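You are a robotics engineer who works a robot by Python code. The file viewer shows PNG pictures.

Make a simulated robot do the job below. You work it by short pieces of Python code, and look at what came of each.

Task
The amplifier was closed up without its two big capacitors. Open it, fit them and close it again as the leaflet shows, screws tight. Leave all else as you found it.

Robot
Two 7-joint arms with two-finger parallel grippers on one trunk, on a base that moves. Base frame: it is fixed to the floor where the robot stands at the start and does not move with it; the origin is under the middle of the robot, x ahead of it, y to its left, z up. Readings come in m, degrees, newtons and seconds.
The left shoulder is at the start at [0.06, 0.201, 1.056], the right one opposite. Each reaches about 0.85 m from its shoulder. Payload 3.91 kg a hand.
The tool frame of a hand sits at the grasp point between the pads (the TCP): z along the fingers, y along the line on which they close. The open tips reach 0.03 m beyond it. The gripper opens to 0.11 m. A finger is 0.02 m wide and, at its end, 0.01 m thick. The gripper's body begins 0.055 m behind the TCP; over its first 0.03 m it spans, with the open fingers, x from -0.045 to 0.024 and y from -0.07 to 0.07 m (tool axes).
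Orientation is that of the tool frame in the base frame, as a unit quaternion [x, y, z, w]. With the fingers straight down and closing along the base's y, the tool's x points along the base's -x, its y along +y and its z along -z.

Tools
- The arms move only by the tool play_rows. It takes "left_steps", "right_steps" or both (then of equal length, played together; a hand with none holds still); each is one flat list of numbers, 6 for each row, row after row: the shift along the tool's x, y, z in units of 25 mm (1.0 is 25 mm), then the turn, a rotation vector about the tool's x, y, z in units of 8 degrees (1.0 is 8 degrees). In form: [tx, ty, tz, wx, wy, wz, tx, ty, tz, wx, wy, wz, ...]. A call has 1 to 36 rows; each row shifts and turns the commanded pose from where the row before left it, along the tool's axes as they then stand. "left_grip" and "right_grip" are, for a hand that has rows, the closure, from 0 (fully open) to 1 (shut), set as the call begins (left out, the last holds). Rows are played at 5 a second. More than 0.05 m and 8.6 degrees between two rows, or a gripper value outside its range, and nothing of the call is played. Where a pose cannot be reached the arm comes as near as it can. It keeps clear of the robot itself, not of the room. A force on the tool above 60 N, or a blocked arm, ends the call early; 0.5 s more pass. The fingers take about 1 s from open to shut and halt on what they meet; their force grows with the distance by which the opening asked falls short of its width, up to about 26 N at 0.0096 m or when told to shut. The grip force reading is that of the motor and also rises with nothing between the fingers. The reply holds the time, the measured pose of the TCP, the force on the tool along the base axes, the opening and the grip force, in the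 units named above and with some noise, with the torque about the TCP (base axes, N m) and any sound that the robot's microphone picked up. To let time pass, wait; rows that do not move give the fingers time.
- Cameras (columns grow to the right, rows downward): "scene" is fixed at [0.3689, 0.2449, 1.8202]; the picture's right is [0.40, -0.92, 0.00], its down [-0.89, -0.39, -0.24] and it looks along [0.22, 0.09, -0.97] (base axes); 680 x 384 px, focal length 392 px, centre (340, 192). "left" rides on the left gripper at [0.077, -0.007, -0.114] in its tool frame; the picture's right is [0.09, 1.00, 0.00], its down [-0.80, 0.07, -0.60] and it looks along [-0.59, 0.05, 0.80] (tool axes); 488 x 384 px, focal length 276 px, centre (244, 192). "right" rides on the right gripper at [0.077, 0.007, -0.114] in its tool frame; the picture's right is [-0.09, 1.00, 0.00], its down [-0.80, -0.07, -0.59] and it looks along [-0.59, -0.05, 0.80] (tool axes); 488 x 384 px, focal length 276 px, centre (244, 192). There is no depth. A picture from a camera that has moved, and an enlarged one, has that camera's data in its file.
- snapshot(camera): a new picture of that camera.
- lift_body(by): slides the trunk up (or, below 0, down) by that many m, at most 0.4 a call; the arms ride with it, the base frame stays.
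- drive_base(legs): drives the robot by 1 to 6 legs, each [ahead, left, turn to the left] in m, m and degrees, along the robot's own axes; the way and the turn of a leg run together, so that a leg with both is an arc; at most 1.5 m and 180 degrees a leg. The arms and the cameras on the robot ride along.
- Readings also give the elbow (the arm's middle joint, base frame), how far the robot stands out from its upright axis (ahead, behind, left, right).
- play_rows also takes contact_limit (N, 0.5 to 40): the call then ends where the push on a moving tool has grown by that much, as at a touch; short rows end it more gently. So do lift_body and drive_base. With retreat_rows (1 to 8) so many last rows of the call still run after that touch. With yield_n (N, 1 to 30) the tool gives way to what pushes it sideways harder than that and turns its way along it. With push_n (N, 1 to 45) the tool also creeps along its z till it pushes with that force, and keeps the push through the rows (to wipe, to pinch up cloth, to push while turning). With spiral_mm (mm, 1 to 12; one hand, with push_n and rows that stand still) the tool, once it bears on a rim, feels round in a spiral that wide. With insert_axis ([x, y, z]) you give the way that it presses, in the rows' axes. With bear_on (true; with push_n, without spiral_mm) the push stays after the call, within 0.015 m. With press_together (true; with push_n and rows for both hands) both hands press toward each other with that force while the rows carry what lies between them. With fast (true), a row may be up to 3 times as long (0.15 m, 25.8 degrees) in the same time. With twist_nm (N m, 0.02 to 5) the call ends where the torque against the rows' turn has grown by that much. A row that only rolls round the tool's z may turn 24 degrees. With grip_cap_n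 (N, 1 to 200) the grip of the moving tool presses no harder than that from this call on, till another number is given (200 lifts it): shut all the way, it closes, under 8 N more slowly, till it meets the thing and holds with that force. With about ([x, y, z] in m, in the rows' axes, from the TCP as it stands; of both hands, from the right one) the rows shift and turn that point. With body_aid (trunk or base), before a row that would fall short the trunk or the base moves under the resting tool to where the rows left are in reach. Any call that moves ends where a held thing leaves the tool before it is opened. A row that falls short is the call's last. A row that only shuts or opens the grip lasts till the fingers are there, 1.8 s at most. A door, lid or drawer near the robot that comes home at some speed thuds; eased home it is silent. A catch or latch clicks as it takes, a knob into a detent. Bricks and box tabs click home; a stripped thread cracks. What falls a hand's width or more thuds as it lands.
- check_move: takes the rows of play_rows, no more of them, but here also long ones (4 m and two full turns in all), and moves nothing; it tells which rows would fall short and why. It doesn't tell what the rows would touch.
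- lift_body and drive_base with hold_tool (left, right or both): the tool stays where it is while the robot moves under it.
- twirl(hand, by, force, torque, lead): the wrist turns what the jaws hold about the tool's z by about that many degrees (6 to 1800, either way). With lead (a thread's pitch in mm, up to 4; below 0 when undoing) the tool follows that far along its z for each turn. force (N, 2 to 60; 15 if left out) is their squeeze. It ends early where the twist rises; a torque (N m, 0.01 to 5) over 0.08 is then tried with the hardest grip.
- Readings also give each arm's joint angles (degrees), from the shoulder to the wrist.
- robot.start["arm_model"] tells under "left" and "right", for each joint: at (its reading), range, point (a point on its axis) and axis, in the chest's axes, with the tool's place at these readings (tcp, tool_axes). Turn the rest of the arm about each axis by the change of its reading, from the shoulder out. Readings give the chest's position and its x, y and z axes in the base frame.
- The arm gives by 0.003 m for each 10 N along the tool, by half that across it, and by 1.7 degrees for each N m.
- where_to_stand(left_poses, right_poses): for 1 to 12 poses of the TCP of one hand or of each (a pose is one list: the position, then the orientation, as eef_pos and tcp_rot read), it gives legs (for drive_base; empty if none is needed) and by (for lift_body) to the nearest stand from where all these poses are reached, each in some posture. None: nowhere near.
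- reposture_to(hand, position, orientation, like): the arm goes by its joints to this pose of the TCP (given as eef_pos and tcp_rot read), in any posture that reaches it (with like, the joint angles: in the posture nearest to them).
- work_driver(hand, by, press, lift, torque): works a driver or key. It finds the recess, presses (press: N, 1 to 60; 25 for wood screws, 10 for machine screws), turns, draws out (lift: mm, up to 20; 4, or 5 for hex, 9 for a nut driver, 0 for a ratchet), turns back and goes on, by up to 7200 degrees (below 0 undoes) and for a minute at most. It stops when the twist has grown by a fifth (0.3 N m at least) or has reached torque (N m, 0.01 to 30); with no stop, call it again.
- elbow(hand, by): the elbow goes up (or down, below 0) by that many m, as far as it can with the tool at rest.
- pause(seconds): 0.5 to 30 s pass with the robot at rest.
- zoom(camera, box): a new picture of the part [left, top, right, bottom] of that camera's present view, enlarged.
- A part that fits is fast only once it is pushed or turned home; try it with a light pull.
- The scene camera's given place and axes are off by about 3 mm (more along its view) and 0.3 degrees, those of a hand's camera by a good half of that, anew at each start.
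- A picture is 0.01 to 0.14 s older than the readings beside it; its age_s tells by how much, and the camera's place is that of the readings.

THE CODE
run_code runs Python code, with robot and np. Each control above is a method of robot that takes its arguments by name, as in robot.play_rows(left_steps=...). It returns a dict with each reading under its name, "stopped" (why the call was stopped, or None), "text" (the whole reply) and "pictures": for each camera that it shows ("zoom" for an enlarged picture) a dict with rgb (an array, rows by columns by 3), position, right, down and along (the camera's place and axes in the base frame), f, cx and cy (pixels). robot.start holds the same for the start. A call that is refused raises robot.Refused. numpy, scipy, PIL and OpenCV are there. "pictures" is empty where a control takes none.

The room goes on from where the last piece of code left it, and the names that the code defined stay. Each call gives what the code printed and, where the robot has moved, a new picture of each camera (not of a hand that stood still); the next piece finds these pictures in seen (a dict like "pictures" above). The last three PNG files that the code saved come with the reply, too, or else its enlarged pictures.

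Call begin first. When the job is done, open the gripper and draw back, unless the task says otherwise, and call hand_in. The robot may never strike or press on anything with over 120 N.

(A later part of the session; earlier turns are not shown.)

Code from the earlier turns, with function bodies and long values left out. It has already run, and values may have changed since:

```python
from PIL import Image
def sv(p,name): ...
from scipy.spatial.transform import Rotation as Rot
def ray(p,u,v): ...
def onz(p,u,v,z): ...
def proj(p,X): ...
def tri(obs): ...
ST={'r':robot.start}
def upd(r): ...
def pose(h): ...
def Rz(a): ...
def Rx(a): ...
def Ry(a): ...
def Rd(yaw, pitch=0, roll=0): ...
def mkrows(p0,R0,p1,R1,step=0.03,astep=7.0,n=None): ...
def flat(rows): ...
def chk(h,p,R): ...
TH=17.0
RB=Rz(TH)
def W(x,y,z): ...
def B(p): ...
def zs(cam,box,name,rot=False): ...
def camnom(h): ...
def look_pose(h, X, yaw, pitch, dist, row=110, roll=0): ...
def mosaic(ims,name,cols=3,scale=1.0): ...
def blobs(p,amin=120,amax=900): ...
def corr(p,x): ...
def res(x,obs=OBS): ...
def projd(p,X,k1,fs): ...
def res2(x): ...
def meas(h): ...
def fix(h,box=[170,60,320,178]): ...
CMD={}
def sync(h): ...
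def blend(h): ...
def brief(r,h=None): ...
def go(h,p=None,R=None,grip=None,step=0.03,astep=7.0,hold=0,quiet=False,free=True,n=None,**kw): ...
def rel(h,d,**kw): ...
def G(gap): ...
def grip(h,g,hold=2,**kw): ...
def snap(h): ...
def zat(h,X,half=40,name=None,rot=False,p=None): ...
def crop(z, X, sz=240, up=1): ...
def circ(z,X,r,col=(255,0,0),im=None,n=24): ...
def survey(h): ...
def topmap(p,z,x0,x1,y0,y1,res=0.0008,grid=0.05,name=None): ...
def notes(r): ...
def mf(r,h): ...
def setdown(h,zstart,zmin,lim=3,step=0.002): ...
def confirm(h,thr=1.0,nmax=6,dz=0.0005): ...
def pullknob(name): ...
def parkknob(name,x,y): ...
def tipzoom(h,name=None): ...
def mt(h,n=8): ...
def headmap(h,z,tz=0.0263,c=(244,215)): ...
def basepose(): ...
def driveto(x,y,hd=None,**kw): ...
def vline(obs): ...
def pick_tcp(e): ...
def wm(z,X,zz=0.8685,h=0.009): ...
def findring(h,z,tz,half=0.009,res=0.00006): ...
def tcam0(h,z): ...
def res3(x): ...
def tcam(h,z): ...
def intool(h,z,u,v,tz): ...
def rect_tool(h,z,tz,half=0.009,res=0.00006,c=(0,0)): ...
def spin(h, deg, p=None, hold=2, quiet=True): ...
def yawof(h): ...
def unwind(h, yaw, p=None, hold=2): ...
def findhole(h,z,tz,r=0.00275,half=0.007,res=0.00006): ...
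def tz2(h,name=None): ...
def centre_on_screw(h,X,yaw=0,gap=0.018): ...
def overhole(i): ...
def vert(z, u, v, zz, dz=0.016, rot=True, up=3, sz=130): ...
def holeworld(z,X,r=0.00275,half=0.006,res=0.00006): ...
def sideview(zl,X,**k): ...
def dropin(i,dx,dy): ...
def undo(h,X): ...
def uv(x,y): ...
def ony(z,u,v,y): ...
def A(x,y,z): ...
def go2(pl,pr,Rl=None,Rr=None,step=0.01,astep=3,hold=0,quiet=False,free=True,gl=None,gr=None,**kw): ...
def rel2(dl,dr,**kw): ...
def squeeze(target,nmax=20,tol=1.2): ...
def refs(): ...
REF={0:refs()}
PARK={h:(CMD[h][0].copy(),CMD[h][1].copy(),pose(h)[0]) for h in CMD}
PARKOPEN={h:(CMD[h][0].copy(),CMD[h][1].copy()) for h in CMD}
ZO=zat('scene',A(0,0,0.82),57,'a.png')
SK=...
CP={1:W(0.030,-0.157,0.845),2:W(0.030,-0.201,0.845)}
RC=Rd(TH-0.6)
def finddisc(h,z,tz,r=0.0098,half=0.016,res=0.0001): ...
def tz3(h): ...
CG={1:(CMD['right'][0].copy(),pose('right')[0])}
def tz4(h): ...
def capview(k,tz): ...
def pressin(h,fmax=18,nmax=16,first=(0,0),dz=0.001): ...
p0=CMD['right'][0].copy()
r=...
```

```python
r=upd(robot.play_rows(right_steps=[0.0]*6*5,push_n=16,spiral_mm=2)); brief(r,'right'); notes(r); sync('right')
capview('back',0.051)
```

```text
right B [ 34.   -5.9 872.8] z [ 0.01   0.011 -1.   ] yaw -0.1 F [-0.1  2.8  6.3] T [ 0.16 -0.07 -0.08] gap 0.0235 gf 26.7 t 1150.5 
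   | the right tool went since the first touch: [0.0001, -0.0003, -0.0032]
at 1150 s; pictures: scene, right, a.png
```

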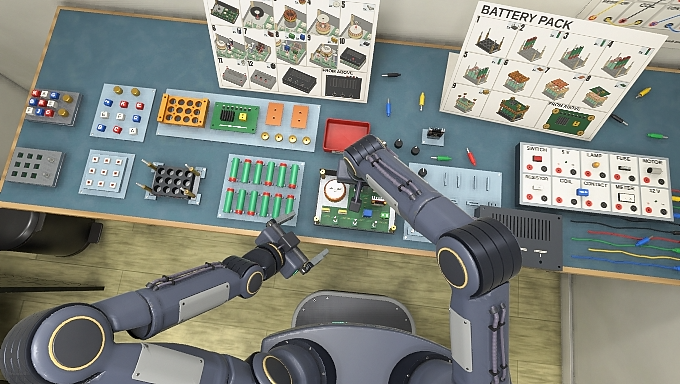

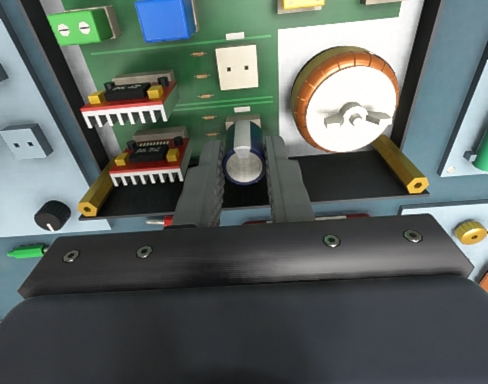

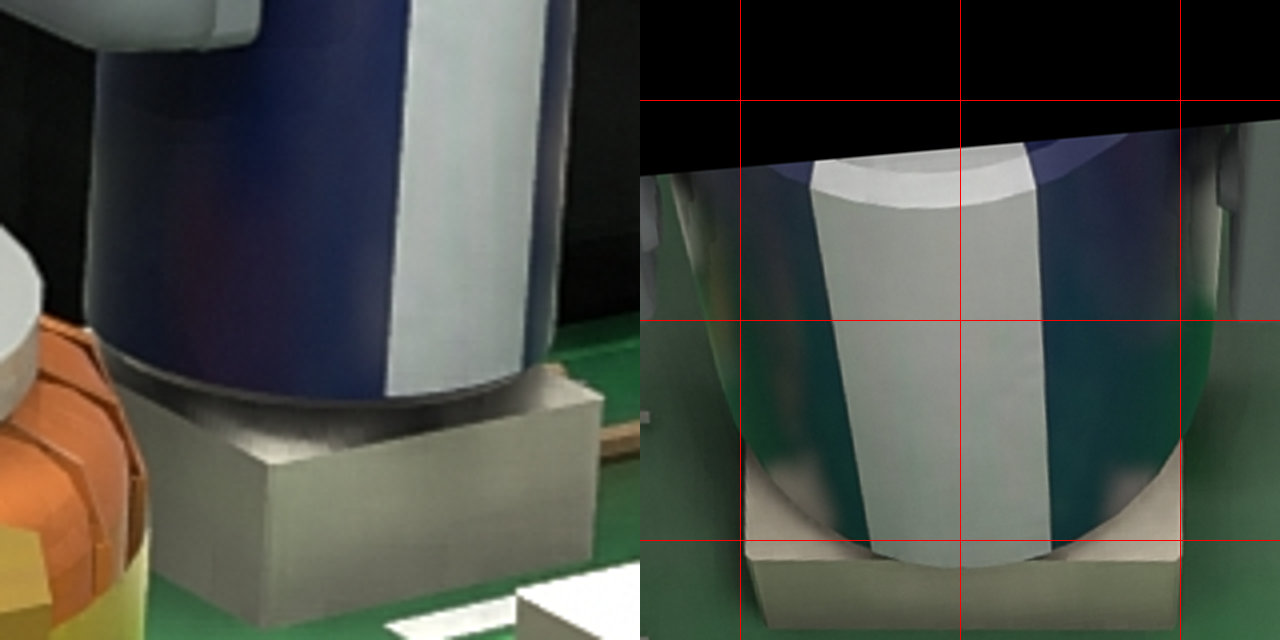

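```python
r=rel('right',(0,0.0006,0.002),hold=5,free=False); print(np.round(mf(r,'right'),1))
for i in range(3):
    f=mf(r,'right'); r=rel('right',np.clip(f*0.00025,-0.001,0.001),hold=5,free=False); print(np.round(mf(r,'right'),1))
```

```text
right B [ 34.1  -5.7 872.7] z [ 0.005  0.005 -1.   ] yaw -0.6 F [1.4 2.2 3.7] T [ 0.13 -0.11 -0.03] gap 0.0235 gf 26.0 t 1151.7 
[1.8 2.5 3.1]
right B [ 34.1  -5.7 872.7] z [ 0.005  0.005 -1.   ] yaw -0.6 F [2.3 2.  2.6] T [ 0.11 -0.08 -0.03] gap 0.0235 gf 25.8 t 1153.0 
[2.  2.9 3. ]
right B [ 34.4  -5.6 872.7] z [ 0.     0.002 -1.   ] yaw -0.4 F [-0.1  1.8  2.7] T [ 0.08 -0.07 -0.01] gap 0.0235 gf 26.2 t 1154.3 
[0.6 1.1 2.2]
right B [ 34.4  -5.6 872.7] z [ 0.     0.002 -1.   ] yaw -0.4 F [0.4 1.  2.1] T [ 0.06 -0.03 -0.04] gap 0.0235 gf 26.3 t 1155.6 
[0.5 1.  2.4]
at 1156 s; pictures: scene
```

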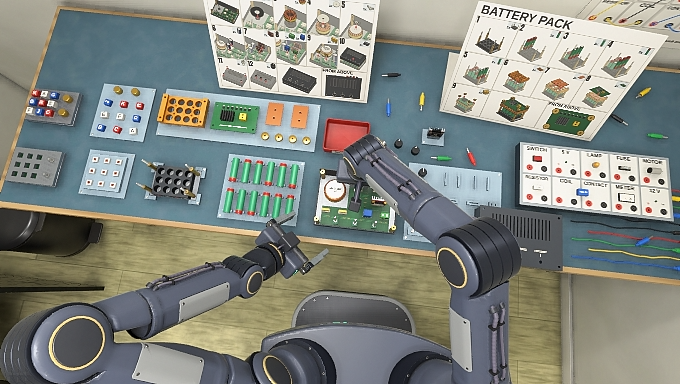

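```python
def pressin2(h,fmax=25,nmax=18,dz=0.001):
    r=go(h,hold=4,free=False,quiet=True)
    for i in range(nmax):
        f=mf(r,h); lat=np.where(np.abs(f[:2])>0.8,np.clip(f[:2]*0.0002,-0.0006,0.0006),0)
        r=rel(h,(lat[0],lat[1],-dz),hold=4,free=False,quiet=True); f=mf(r,h)
        print(np.round(B(pose(h)[0])*1000,1),np.round(f,1),np.round(RB.T@pose(h)[1][:,2],3))
        if f[2]>fmax or r['stopped']: break
    return r
r=pressin2('right',25)
capview('back',0.051)
```

```text
[ 34.3  -4.9 873.3] [-0.4 -0.7  4.6] [-0.    -0.002 -1.   ]
[ 34.3  -4.9 873.3] [-1.  -1.4  7. ] [ 0.001 -0.004 -1.   ]
[ 34.3  -4.9 873.3] [-0.9 -1.4  6.8] [ 0.001 -0.004 -1.   ]
[ 34.2  -5.  873.3] [-1.2 -0.2  9.2] [-0.    -0.002 -1.   ]
   | heard: snap
[ 33.5  -5.7 871.7] [0.8 0.1 9.3] [ 0.004  0.001 -1.   ]
[ 33.5  -5.7 871.2] [ 0.4 -0.   9.8] [ 0.004  0.001 -1.   ]
[ 34.2  -5.2 870.4] [-1.7  0.  10.6] [ 0.002 -0.002 -1.   ]
[ 34.   -5.2 870.4] [-0.3 -0.1 12.9] [ 0.006 -0.001 -1.   ]
[ 34.1  -5.1 870.3] [-2.5 -0.7 15.6] [ 0.004 -0.003 -1.   ]
[ 34.   -5.2 870.3] [-1.6 -0.9 17.1] [ 0.006 -0.001 -1.   ]
[ 33.9  -5.1 870.3] [-1.5 -1.2 19.2] [ 0.006  0.001 -1.   ]
[ 33.8  -5.1 870.3] [ 0.1 -0.9 21. ] [ 0.008  0.001 -1.   ]
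[ 33.8  -5.2 870.2] [-0.1  0.  23.3] [ 0.009  0.005 -1.   ]
[ 34.1  -5.7 870. ] [-1.9  0.3 24.4] [ 0.007  0.003 -1.   ]
[ 34.   -5.7 869.6] [-0.6  0.1 24.3] [ 0.009  0.003 -1.   ]
[ 34.3  -6.2 869.3] [-0.4  0.3 25.2] [ 0.01   0.002 -1.   ]
at 1174 s; pictures: scene, right, a.png
```

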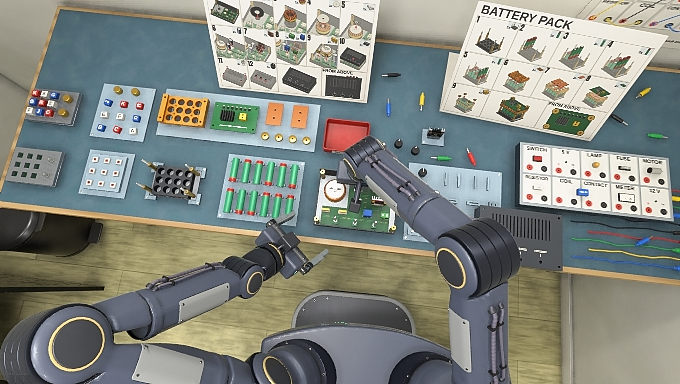

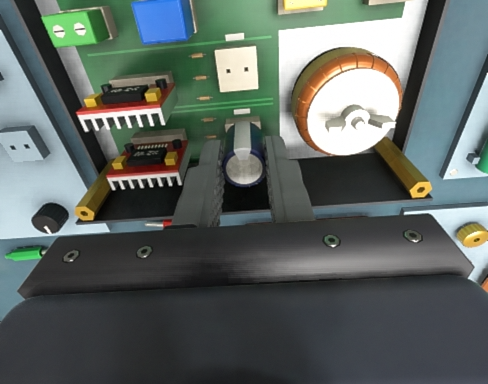

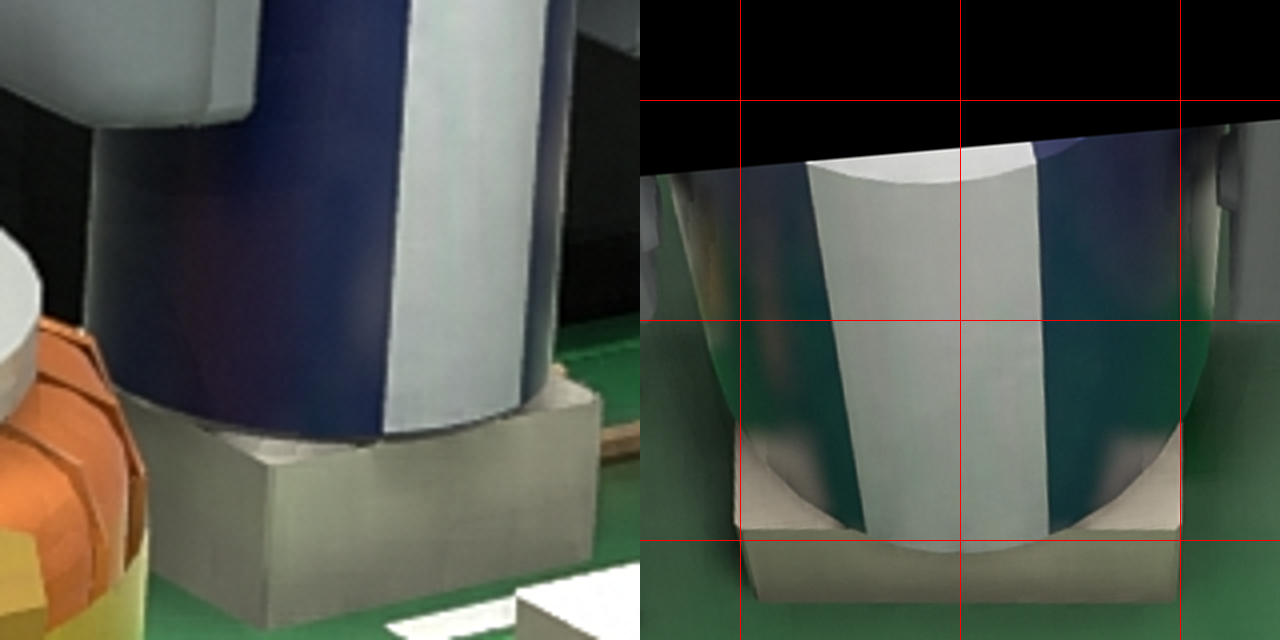

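```python
def relieve(h,target=2.0):
    r=go(h,hold=4,free=False,quiet=True)
    for i in range(10):
        f=mf(r,h)
        if f[2]<target+0.7: break
        lat=np.where(np.abs(f[:2])>0.8,np.clip(f[:2]*0.0002,-0.0006,0.0006),0)
        r=rel(h,(lat[0],lat[1],min(0.004,max(0.0005,(f[2]-target)*0.0003))),hold=4,free=False,quiet=True)
    print('relieved',np.round(mf(r,h),1),np.round(B(pose(h)[0])*1000,1),np.round(B(CMD[h][0])*1000,1))
relieve('right')
grip('right',G(0.032),hold=3); sync('right')
rel('right',(0,0,0.025),step=0.005,hold=2)
zl=zat('left',SK['back']+[0,0,0.015],41,'a.png',True)
rel('right',(0,0,0.045),quiet=True)
go('right',[CP[2][0],CP[2][1],0.94],RC,grip=G(0.033),hold=2,quiet=True)
go('right',[CP[2][0],CP[2][1],0.895],RC,hold=2,quiet=True)
z=tz3('right'); e,sco,im1=finddisc('right',z,0.895-0.851); print(e*1000,sco)
t,R=CMD['right'][:2]; p=t+R@np.array([e[0]-0.0005,e[1]-0.0002,0]); p[2]=0.866
go('right',p,RC,step=0.005,hold=2,contact_limit=4)
z=tz3('right'); e,sco,im=finddisc('right',z,0.866-0.851); print(e*1000,sco)
mosaic([im1,im],'b.png',2)
```

```text
relieved [0.2 0.9 2.2] [ 34.5  -6.1 869.3] [ 34.3  -3.4 872.5]
right B [ 34.7  -5.4 868.3] z [ 0.004 -0.001 -1.   ] yaw -0.6 F [-0.6  0.1 -0.6] T [-0.02  0.02 -0.03] gap 0.0316 gf 0.0 t 1183.4 
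right B [ 33.7  -5.8 894.1] z [ 0.004 -0.001 -1.   ] yaw -0.6 F [ 0.7 -0.2 -1. ] T [-0.01  0.04  0.04] gap 0.0316 gf 0.0 t 1184.9 
[-0.1  1.7] (0.7, 9.8)
right B [  27.  -199.3  865.4] z [ 0.  0. -1.] yaw -1.1 F [0.4 0.7 0.5] T [-0.01 -0.02 -0.02] gap 0.0326 gf 0.1 t 1190.4 
[-0.2 -1. ] (0.67, 9.8)
at 1190 s; pictures: scene, right, a.png, b.png
```

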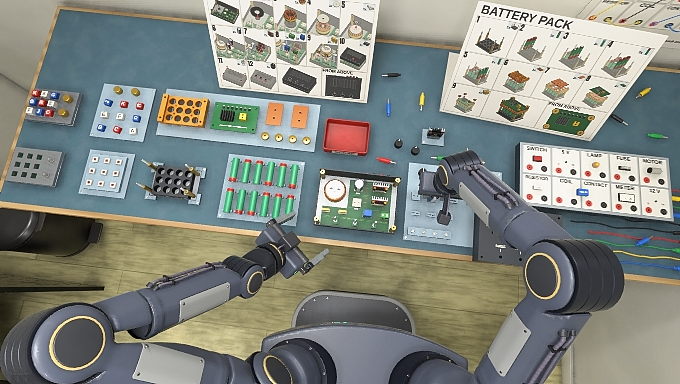

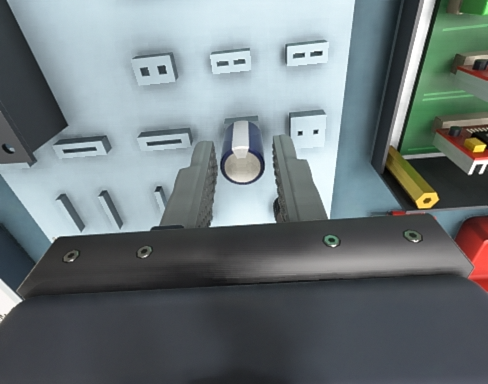

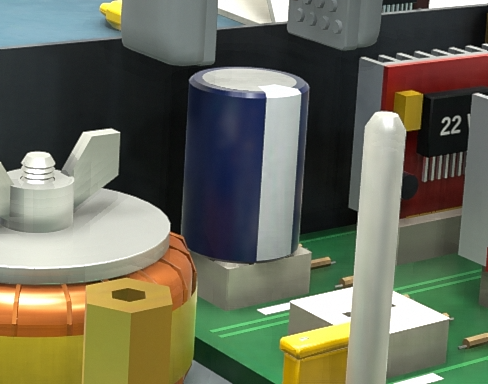

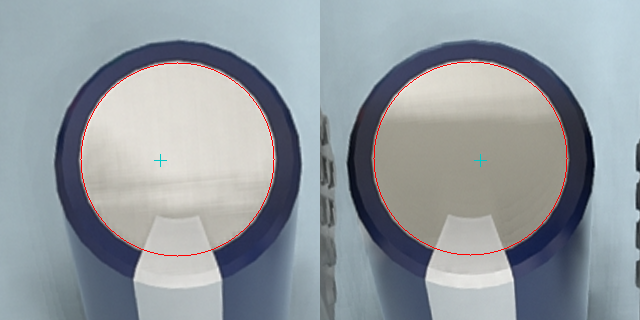

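```python
rel('right',(0.0002,-0.0011,0),hold=2,free=False,quiet=True)
r=grip('right',1,hold=4); print(mf(r,'right'))
CG[2]=(CMD['right'][0].copy(),pose('right')[0])
z=tz3('right'); e,sco,im=finddisc('right',z,0.866-0.851); print(e*1000,sco)
rel('right',(0,0,0.01),step=0.002,free=False,quiet=True)
go('right',CG[2][0]+[0,0,0.08],quiet=True)
go('left',W(-0.135,0.065,0.905),Rd(TH-29,42),hold=1,quiet=True)
go('right',[SK['front'][0],SK['front'][1],0.946],RC,hold=1,quiet=True)
go('right',np.array([SK['front'][0],SK['front'][1],0.90])+RB@np.array([-0.001,0,0]),step=0.01,hold=2)
go('right',np.array([SK['front'][0],SK['front'][1],0.8815])+RB@np.array([-0.001,0,0]),step=0.004,hold=3)
capview('front',0.0605)
```

```text
right B [  26.8 -200.6  865.5] z [-0.002 -0.002 -1.   ] yaw -1.1 F [-0.   0.2  0.6] T [ 0.03 -0.01  0.01] gap 0.0237 gf 26.3 t 1192.9 
[-0.1419 -0.0194  0.3   ]
[ 0.2 -0. ] (0.66, 9.8)
right B [ -8.9  -5.1 898.8] z [-0.001  0.004 -1.   ] yaw -0.6 F [ 0.1 -0.   0. ] T [ 0.   -0.05 -0.02] gap 0.0237 gf 25.6 t 1200.0 
right B [ -9.2  -5.2 881.5] z [-0.001  0.004 -1.   ] yaw -0.6 F [ 0.7 -0.1 -0.6] T [-0.02 -0.04 -0.02] gap 0.0237 gf 25.9 t 1201.7
at 1202 s; pictures: scene, right, left, a.png
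```

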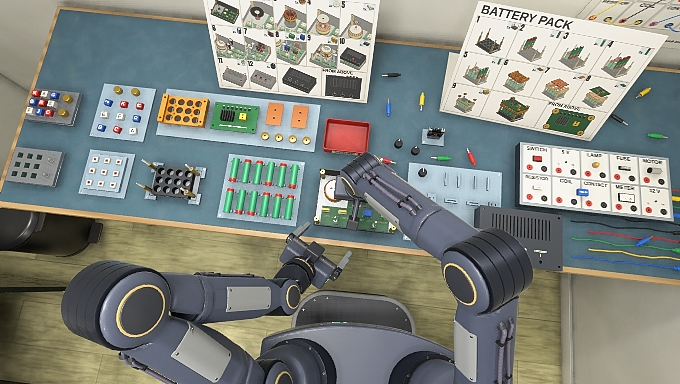

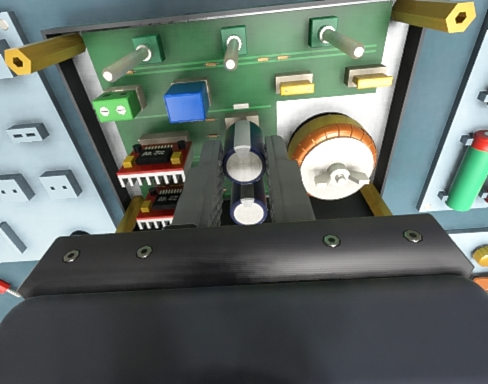

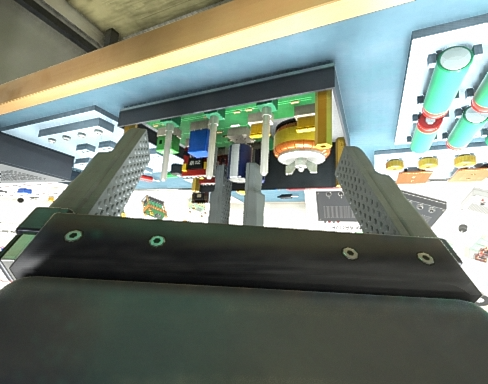

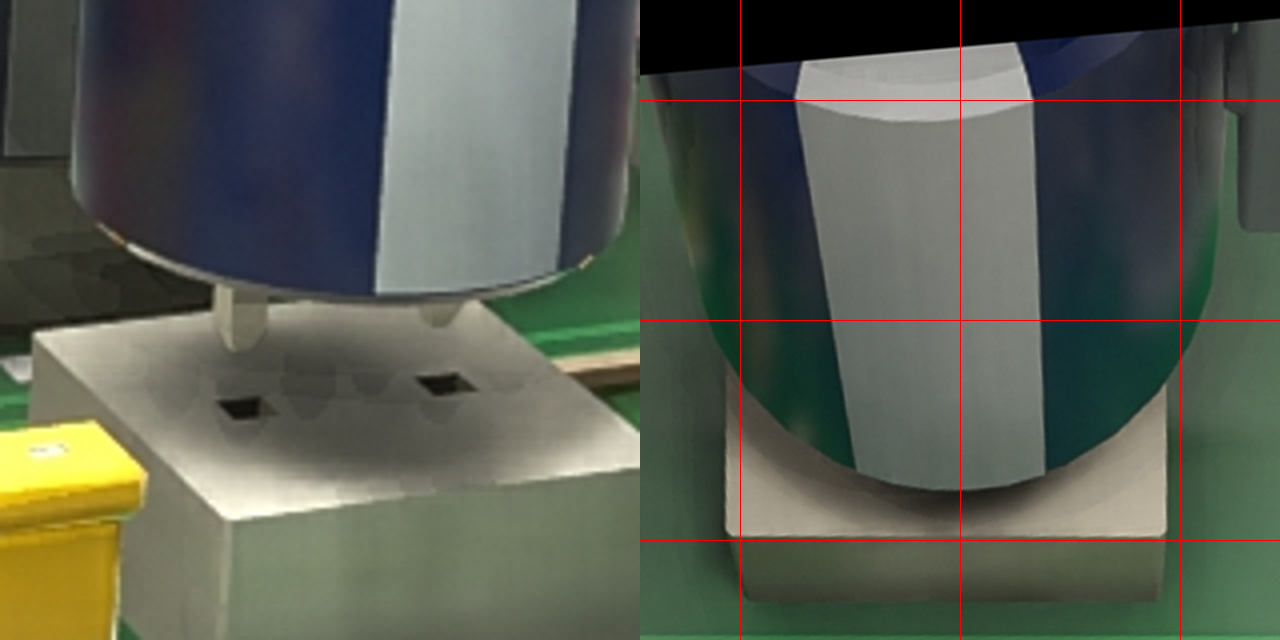

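```python
rel('right',(0,-0.0006,-0.001),hold=3,free=False)
zl=zat('left',SK['front']+[0,0,0.008],41); q=crop(zl,SK['front']+[0,0,0.006],160,4); Image.fromarray(np.rot90(q['rgb'],2)).save('b.png')
r=pressin2('right',11,nmax=10)
capview('front',0.051)
```

```text
right B [ -7.5  -5.3 880.1] z [-0.001  0.004 -1.   ] yaw -0.6 F [-0.6 -0.6 -0.4] T [ 0.02 -0.01  0.  ] gap 0.0237 gf 26.4 t 1202.6 
[ -8.5  -6.  877.8] [ 0.2 -0.5  0.6] [-0.001  0.004 -1.   ]
[ -8.6  -6.2 877.4] [0.2 0.2 1.2] [-0.001  0.006 -1.   ]
[ -7.2  -5.7 878.3] [0.  0.4 1.3] [-0.001  0.006 -1.   ]
[ -7.6  -6.9 877.4] [0.2 0.5 2.9] [-0.001  0.006 -1.   ]
[ -7.6  -6.9 877.4] [0.  0.4 4.8] [-0.001  0.006 -1.   ]
[ -7.6  -6.9 877. ] [-0.8  0.1  5.9] [-0.003  0.007 -1.   ]
[ -8.4  -4.9 876.4] [-0.7  0.2  7.6] [-0.003  0.007 -1.   ]
[ -8.9  -5.3 876.5] [-0.5 -0.4  8.5] [-0.001  0.006 -1.   ]
[ -9.2  -5.4 876.4] [0.3 0.1 8.4] [ 0.001  0.006 -1.   ]
[ -7.8  -5.3 874.1] [-0.8 -0.2 10.8] [-0.001  0.004 -1.   ]
at 1215 s; pictures: scene, right, b.png, a.png
```

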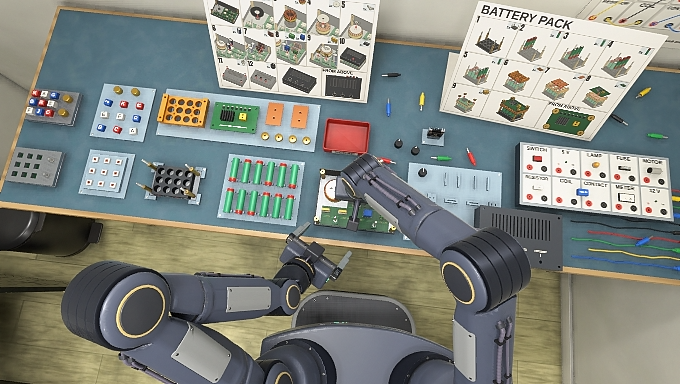

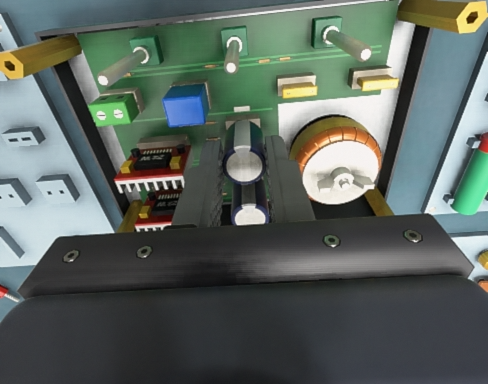

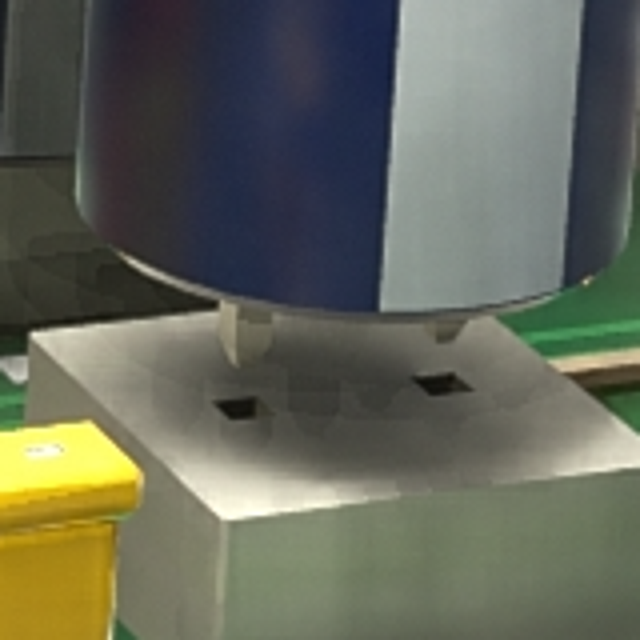

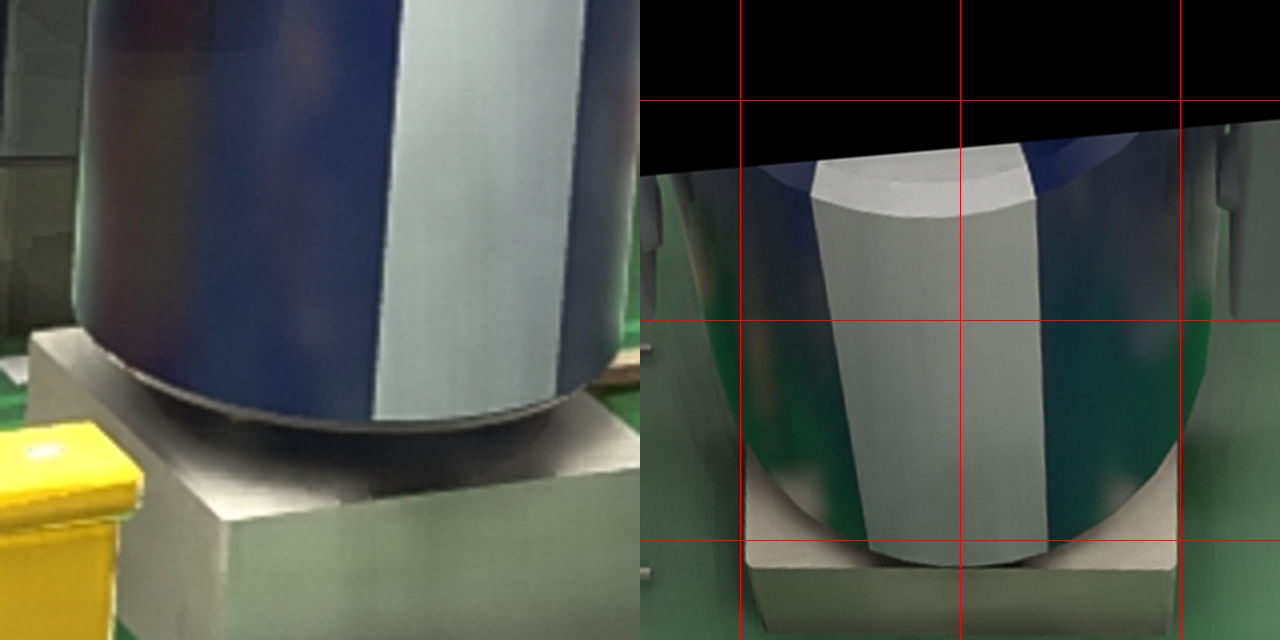

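```python
r=pressin2('right',21,nmax=16)
capview('front',0.051)
```

```text
[ -8.2  -6.3 874.5] [ 0.2 -0.1 12.2] [ 0.003  0.004 -1.   ]
[ -8.   -6.2 874.4] [-1.3 -0.3 13.6] [-0.001  0.004 -1.   ]
   | heard: snap
[ -7.1  -4.8 872.9] [-1.1  0.2  9.8] [-0.002  0.002 -1.   ]
[ -7.3  -4.8 872.9] [ 0.6  0.2 10.5] [ 0.001  0.006 -1.   ]
[ -7.3  -4.8 872.9] [ 0.5  0.1 13.1] [ 0.001  0.006 -1.   ]
[ -7.3  -4.8 872.9] [-0.  -0.4 15.5] [ 0.001  0.004 -1.   ]
[ -7.3  -4.8 872.9] [ 0.  -0.5 17.4] [ 0.001  0.004 -1.   ]
[ -7.3  -4.8 872.8] [-0.8 -0.8 21.8] [ 0.001  0.004 -1.   ]
at 1225 s; pictures: scene, right, a.png
```

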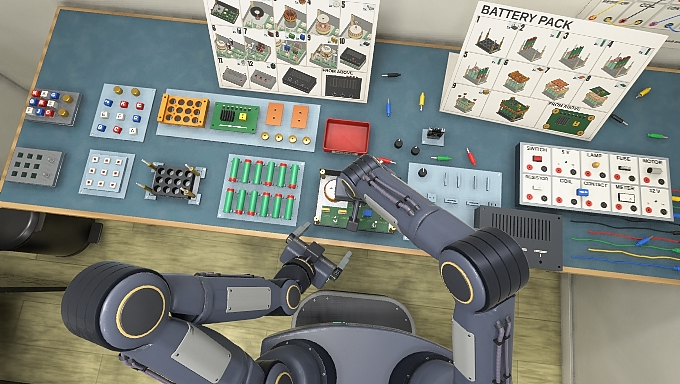

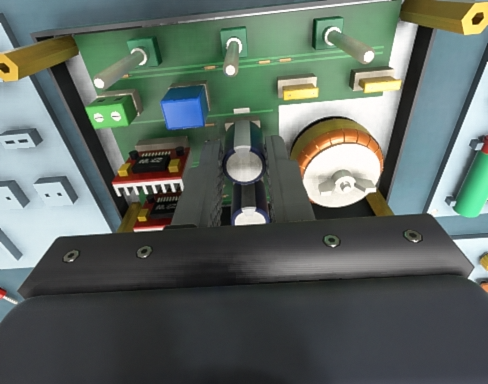

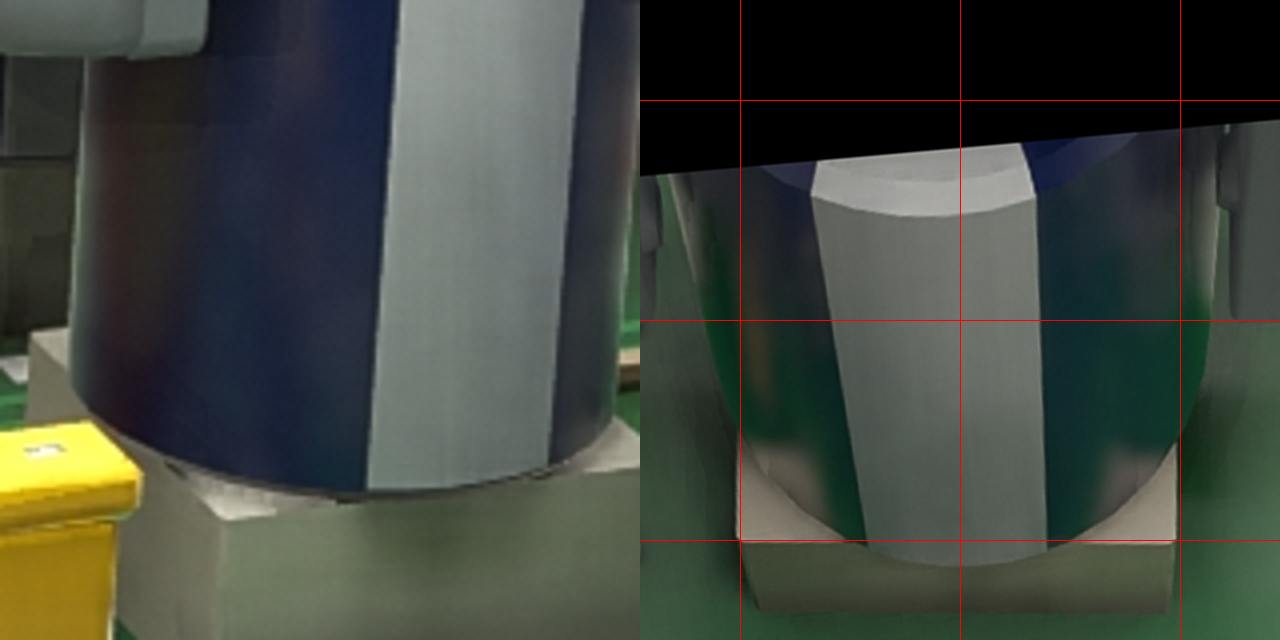

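```python
relieve('right')
grip('right',G(0.032),hold=3,quiet=True); sync('right')
rel('right',(0,0,0.03),step=0.005,hold=1,quiet=True)
go('right',W(0.0,-0.01,0.96),RC,grip=0,hold=3)
za=zat('right',A(0.02,0,0.83),70); zl=zat('left',A(0.02,0,0.835),50)
go('right',W(-0.10,-0.30,1.0),RC,quiet=True)
go('left',W(-0.12,0.2,1.0),Rd(TH-30),hold=2,quiet=True)
ZO2=zat('scene',A(0,0,0.82),57,'b.png')
mosaic([np.rot90(za['rgb'],2),np.rot90(zl['rgb'],2)],'a.png',2,1.3)
d=np.abs(np.asarray(ZO2['rgb']).astype(int)-np.asarray(ZO['rgb']).astype(int)).clip(0,85)*3; Image.fromarray(d.astype(np.uint8)).save('c.png')
```

```text
relieved [-0.1  1.6  2. ] [ -7.2  -4.8 872.8] [ -8.3  -5.9 871.4]
right B [  0.8 -10.2 961.1] z [-0.001 -0.006 -1.   ] yaw -0.7 F [ 0.4  0.4 -0.5] T [ 0.01  0.01 -0.01] gap 0.1099 gf 0.2 t 1234.1
at 1240 s; pictures: scene, right, left, b.png, a.png, c.png
```

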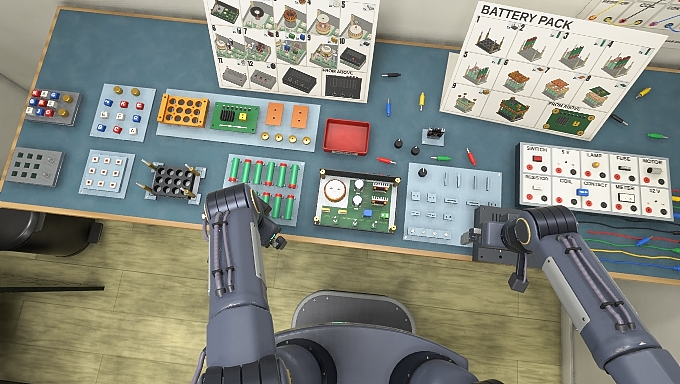

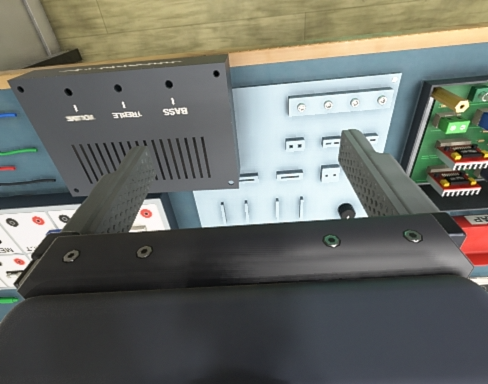

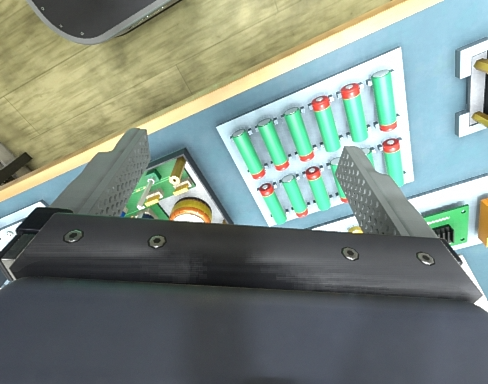

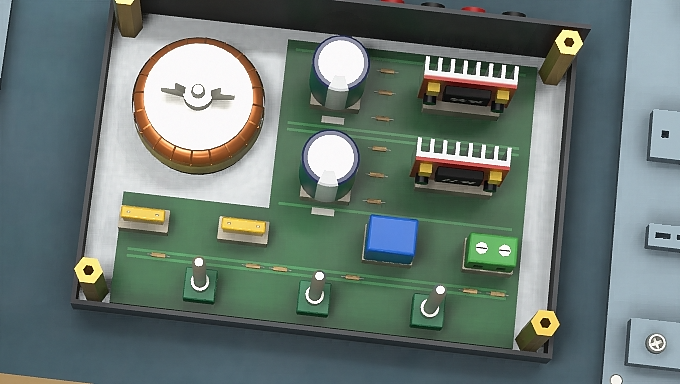

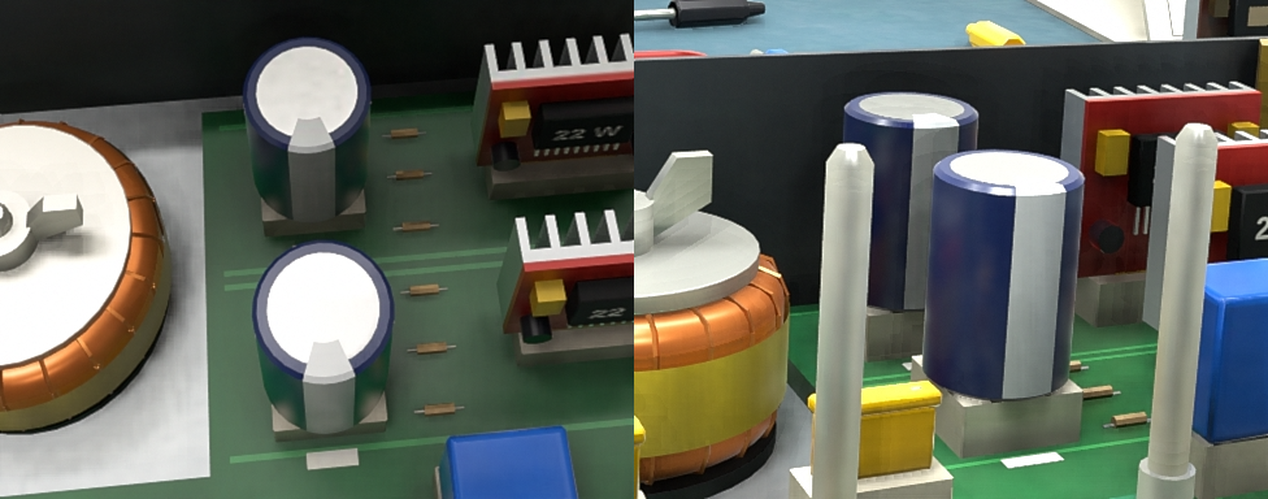

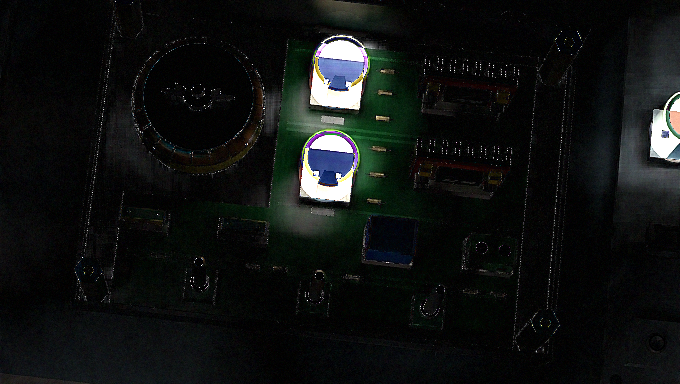

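```python
up=np.array([0,0,0.08]); oy=RB@np.array([0,0.002,0])
go('right',W(-0.08,-0.5,1.0),Rd(TH+45),grip=G(0.07),quiet=True)
go('right',PARKOPEN['right'][0]+up-oy,PARKOPEN['right'][1],hold=2,quiet=True)
go('left',W(-0.06,-0.1,1.0),Rd(TH-60),grip=G(0.07),quiet=True)
go('left',PARKOPEN['left'][0]+up+oy,PARKOPEN['left'][1],hold=2,quiet=True)
for i in range(3):
    d=RB@np.array([0.003*(-1)**i,0,-0.008*(i+1)])
    go2(PARKOPEN['left'][0]+up+oy+d,PARKOPEN['right'][0]+up-oy+d,PARKOPEN['left'][1],PARKOPEN['right'][1],hold=2,quiet=True)
up=np.array([0,0,0.04])
go2(PARKOPEN['left'][0]+up+oy,PARKOPEN['right'][0]+up-oy,PARKOPEN['left'][1],PARKOPEN['right'][1],hold=2)
r=go2(PARK['left'][2]+RB@np.array([0,0.006,0]),PARK['right'][2]+RB@np.array([0,-0.006,0]),PARKOPEN['left'][1],PARKOPEN['right'][1],step=0.004,hold=3,contact_limit=4)
print(r['left_joint angles'],r['right_joint angles'])
N=refs(); mosaic([REF['parkopen']['left'],REF['parkopen']['right'],N['left'],N['right']],'a.png',2)
```

```text
left B [ -62.9 -298.2  893.1] z [-0.004  0.032 -0.999] yaw -90.6 F [0.3 0.5 0.2] T [-0.02 -0.01 -0.04] gap 0.07 gf 0.0 t 1253.2 
right B [ -64.7 -541.2  884.5] z [ 0.     0.037 -0.999] yaw 89.4 F [-0.1 -0.4  0.1] T [0.02 0.01 0.  ] gap 0.0699 gf 0.1 t 1253.2 
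left B [ -63.9 -299.   849.3] z [-0.004  0.032 -0.999] yaw -90.6 F [0.  1.5 0.2] T [ 0.02  0.02 -0.02] gap 0.07 gf 0.0 t 1256.2 
right B [ -66.1 -542.2  844.9] z [ 0.     0.037 -0.999] yaw 89.4 F [0.8 0.9 0.2] T [-0.01  0.01 -0.03] gap 0.0699 gf 0.0 t 1256.2 
[-66.8, 85.5, -38.3, 55.2, 29.1, 65.2, -52.9] [33.9, 35.2, -6.9, 90.9, -14.4, 43.3, -118.4]
at 1256 s; pictures: scene, right, left, a.png
```

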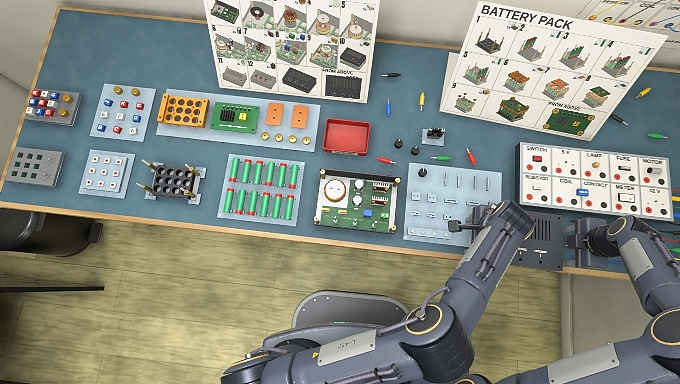

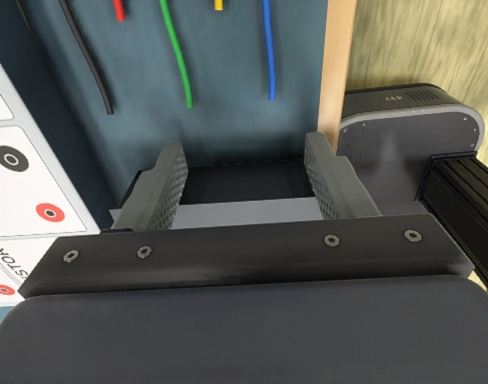

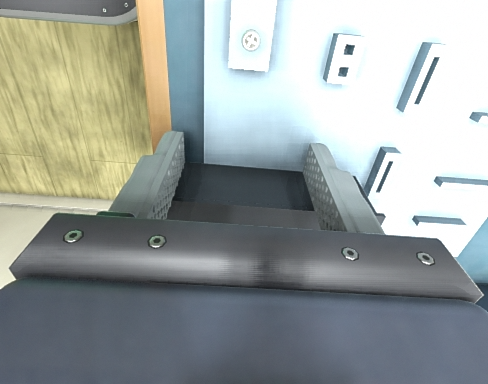

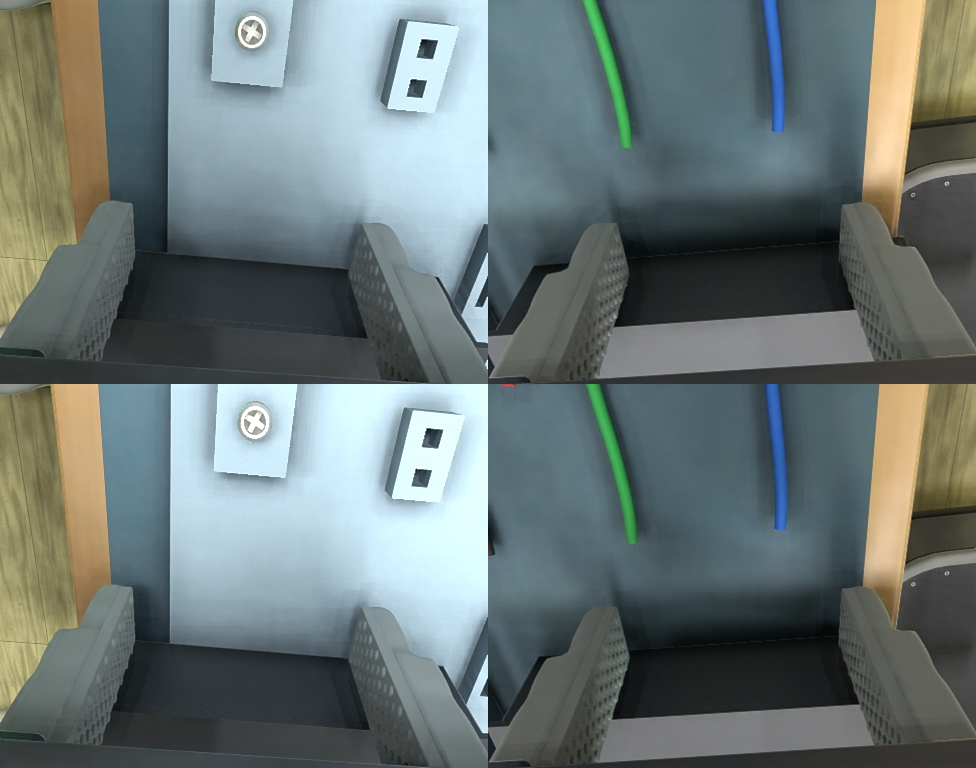

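```python
TL=(CMD['left'][0].copy(),CMD['left'][1].copy())
rel('left',(0,0.003,0.07),step=0.01,quiet=True); rel('left',(0,0.02,0.06),quiet=True)
print(B(ST['r']['left_elbow']))
p,R=CMD['left'][:2]
r=upd(robot.reposture_to(hand='left',position=[float(a) for a in p],orientation=[float(a) for a in Rot.from_matrix(R).as_quat()],like=[-47.7,68,10.8,52,-23.4,77,-29.6])); notes(r)
brief(r,'left'); print(r['left_joint angles'],B(r['left_elbow']))
CMD['left'][2]=1; blend('left')
```

```text
[-0.3101 -0.1014  1.2566]
left B [ -63.3 -277.2  979.8] z [-0.004  0.032 -0.999] yaw -90.6 F [-0.4 -0.4 -0.2] T [-0.04  0.    0.04] gap 0.07 gf 0.0 t 1261.4 
[-47.4, 66.3, 9.2, 56.3, -22.0, 76.8, -30.2] [-0.2137 -0.0202  1.266 ]
at 1261 s; pictures: scene, left
```

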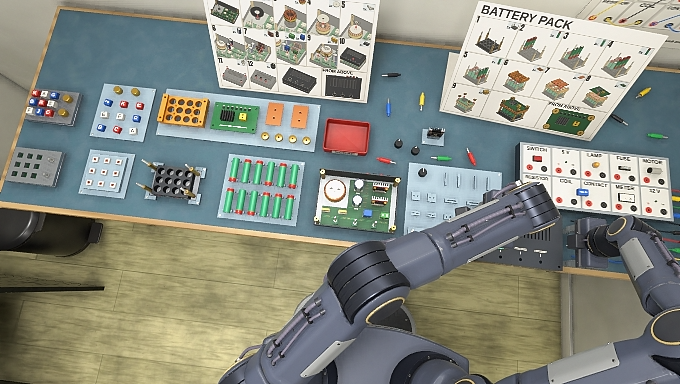

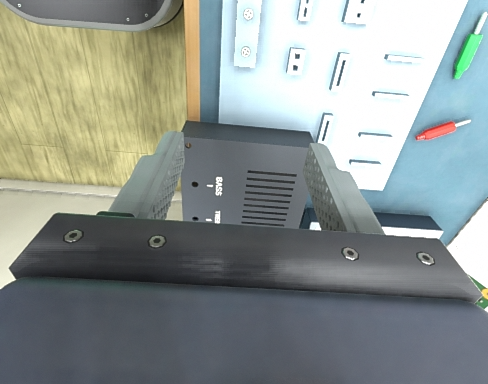

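```python
t=TL[0]+RB@np.array([0.001,0,0])
go('left',t+[0,0,0.06],TL[1],hold=2,quiet=True); go('left',t+[0,0,0.04],TL[1],hold=2,quiet=True)
r=go2(t,CMD['right'][0]+RB@np.array([-0.0012,0,0]),TL[1],None,step=0.004,hold=3,contact_limit=4)
r=squeeze(13,nmax=26); brief(r)
N=refs(); mosaic([REF['park']['left'],REF['park']['right'],N['left'],N['right']],'a.png',2)
```

```text
left B [ -63.  -299.2  849. ] z [ 0.001  0.036 -0.999] yaw -90.6 F [-0.3 -0.2 -0.2] T [-0.03 -0.02 -0.02] gap 0.07 gf 0.1 t 1266.3 
right B [ -67.8 -542.3  845. ] z [-0.     0.037 -0.999] yaw 89.5 F [0.2 0.3 0.1] T [ 0.03  0.   -0.02] gap 0.0699 gf 0.0 t 1266.3 
0 [ -63.  -299.7  849.4] [ -68.5 -542.4  845.1] [ 0.2  0.2 -0.2] [ 0.1  0.1 -0.1]
1 [ -63.  -300.7  849.4] [ -68.5 -541.4  845.1] [-0.1  0.1 -0. ] [-0.3  0.3 -0.2]
2 [ -63.  -301.7  849.4] [ -68.5 -540.4  845.1] [-0.3  0.  -0. ] [-0.  -0.3  0.1]
3 [ -63.  -302.7  849.4] [ -68.5 -539.4  845.1] [0.2 0.1 0.4] [ 0.1 -0.2  0. ]
4 [ -63.  -303.7  849.4] [ -68.5 -538.4  845.1] [-0.2 -0.1  0. ] [-0.  -0.1 -0.1]
5 [ -63.  -304.7  849.4] [ -68.5 -537.4  845.1] [ 0.2  0.2 -0.1] [0.3 0.1 0. ]
6 [ -63.  -305.7  849.4] [ -68.5 -536.4  845.1] [ 0.1 -0.3 -0. ] [-0.1 -0.6 -0.1]
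7 [ -63.  -306.7  849.4] [ -68.5 -535.4  845.1] [0.3 2.8 1. ] [ 0.2 -2.8 -0.1]
8 [ -63.  -307.1  849.4] [ -68.4 -535.   845.1] [-0.3  3.2  0.7] [ 0.2 -2.8 -0.2]
9 [ -63.1 -307.4  849.4] [ -68.4 -534.6  845.1] [-0.2  4.   0.7] [ 0.1 -4.9  0. ]
10 [ -63.1 -307.8  849.4] [ -68.4 -534.3  845.1] [-0.1  3.4 -1.3] [-0.3 -4.8  0.2]
11 [ -63.1 -308.2  849.4] [ -68.4 -534.1  845.1] [-1.  6.  1.] [-0.3 -4.9  0. ]
12 [ -63.1 -308.5  849.4] [ -68.4 -533.7  845.1] [-1.2  9.   1.9] [ 0.2 -7.6 -0.6]
13 [ -63.1 -308.7  849.4] [ -68.4 -533.4  845.1] [-1.3  8.7  2. ] [ 0.2 -7.8 -0.6]
14 [ -63.1 -308.9  849.4] [ -68.4 -533.   845.1] [-1.   9.   1.5] [ 0.3 -9.7 -0.7]
15 [ -63.1 -309.3  849.4] [ -68.4 -532.7  845.1] [-1.4  9.   1.8] [  0.5 -10.   -1. ]
16 [ -63.1 -309.7  849.4] [ -68.4 -532.4  845.1] [-2.5 12.3  2.9] [  1.6 -11.6  -1.7]
17 [ -63.1 -309.8  849.4] [ -68.4 -532.2  845.1] [-2.6 12.6  2.3] [  1.3 -11.6  -1.3]
18 [ -63.1 -309.9  849.4] [ -68.4 -532.   845.1] [-1.4 11.2  2.3] [  0.5 -11.6   0.4]
19 [ -63.1 -310.1  849.4] [ -68.4 -531.9  845.1] [-1.6 11.2  2. ] [  0.7 -11.8   0.7]
20 [ -63.1 -310.3  849.4] [ -68.4 -531.7  845.1] [-1.2 11.   2.2] [  0.7 -12.    1.1]
21 [ -63.1 -310.6  849.4] [ -68.4 -531.6  845.1] [-2.4 13.6  0.6] [  0.7 -12.5   0.7]
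left B [ -61.6 -306.5  848.2] z [-0.001  0.046 -0.999] yaw -91.1 F [-2.2 14.4  1.2] T [ 0.04 -0.07 -0.24] gap 0.0701 gf 0.4 t 1290.5 
right B [ -67.8 -536.1  845.2] z [ 0.003  0.03  -1.   ] yaw 88.8 F [ -0.  -12.1  -0.4] T [-0.07  0.05 -0.12] gap 0.0699 gf 0.0 t 1290.5
at 1291 s; pictures: scene, right, left, a.png
```

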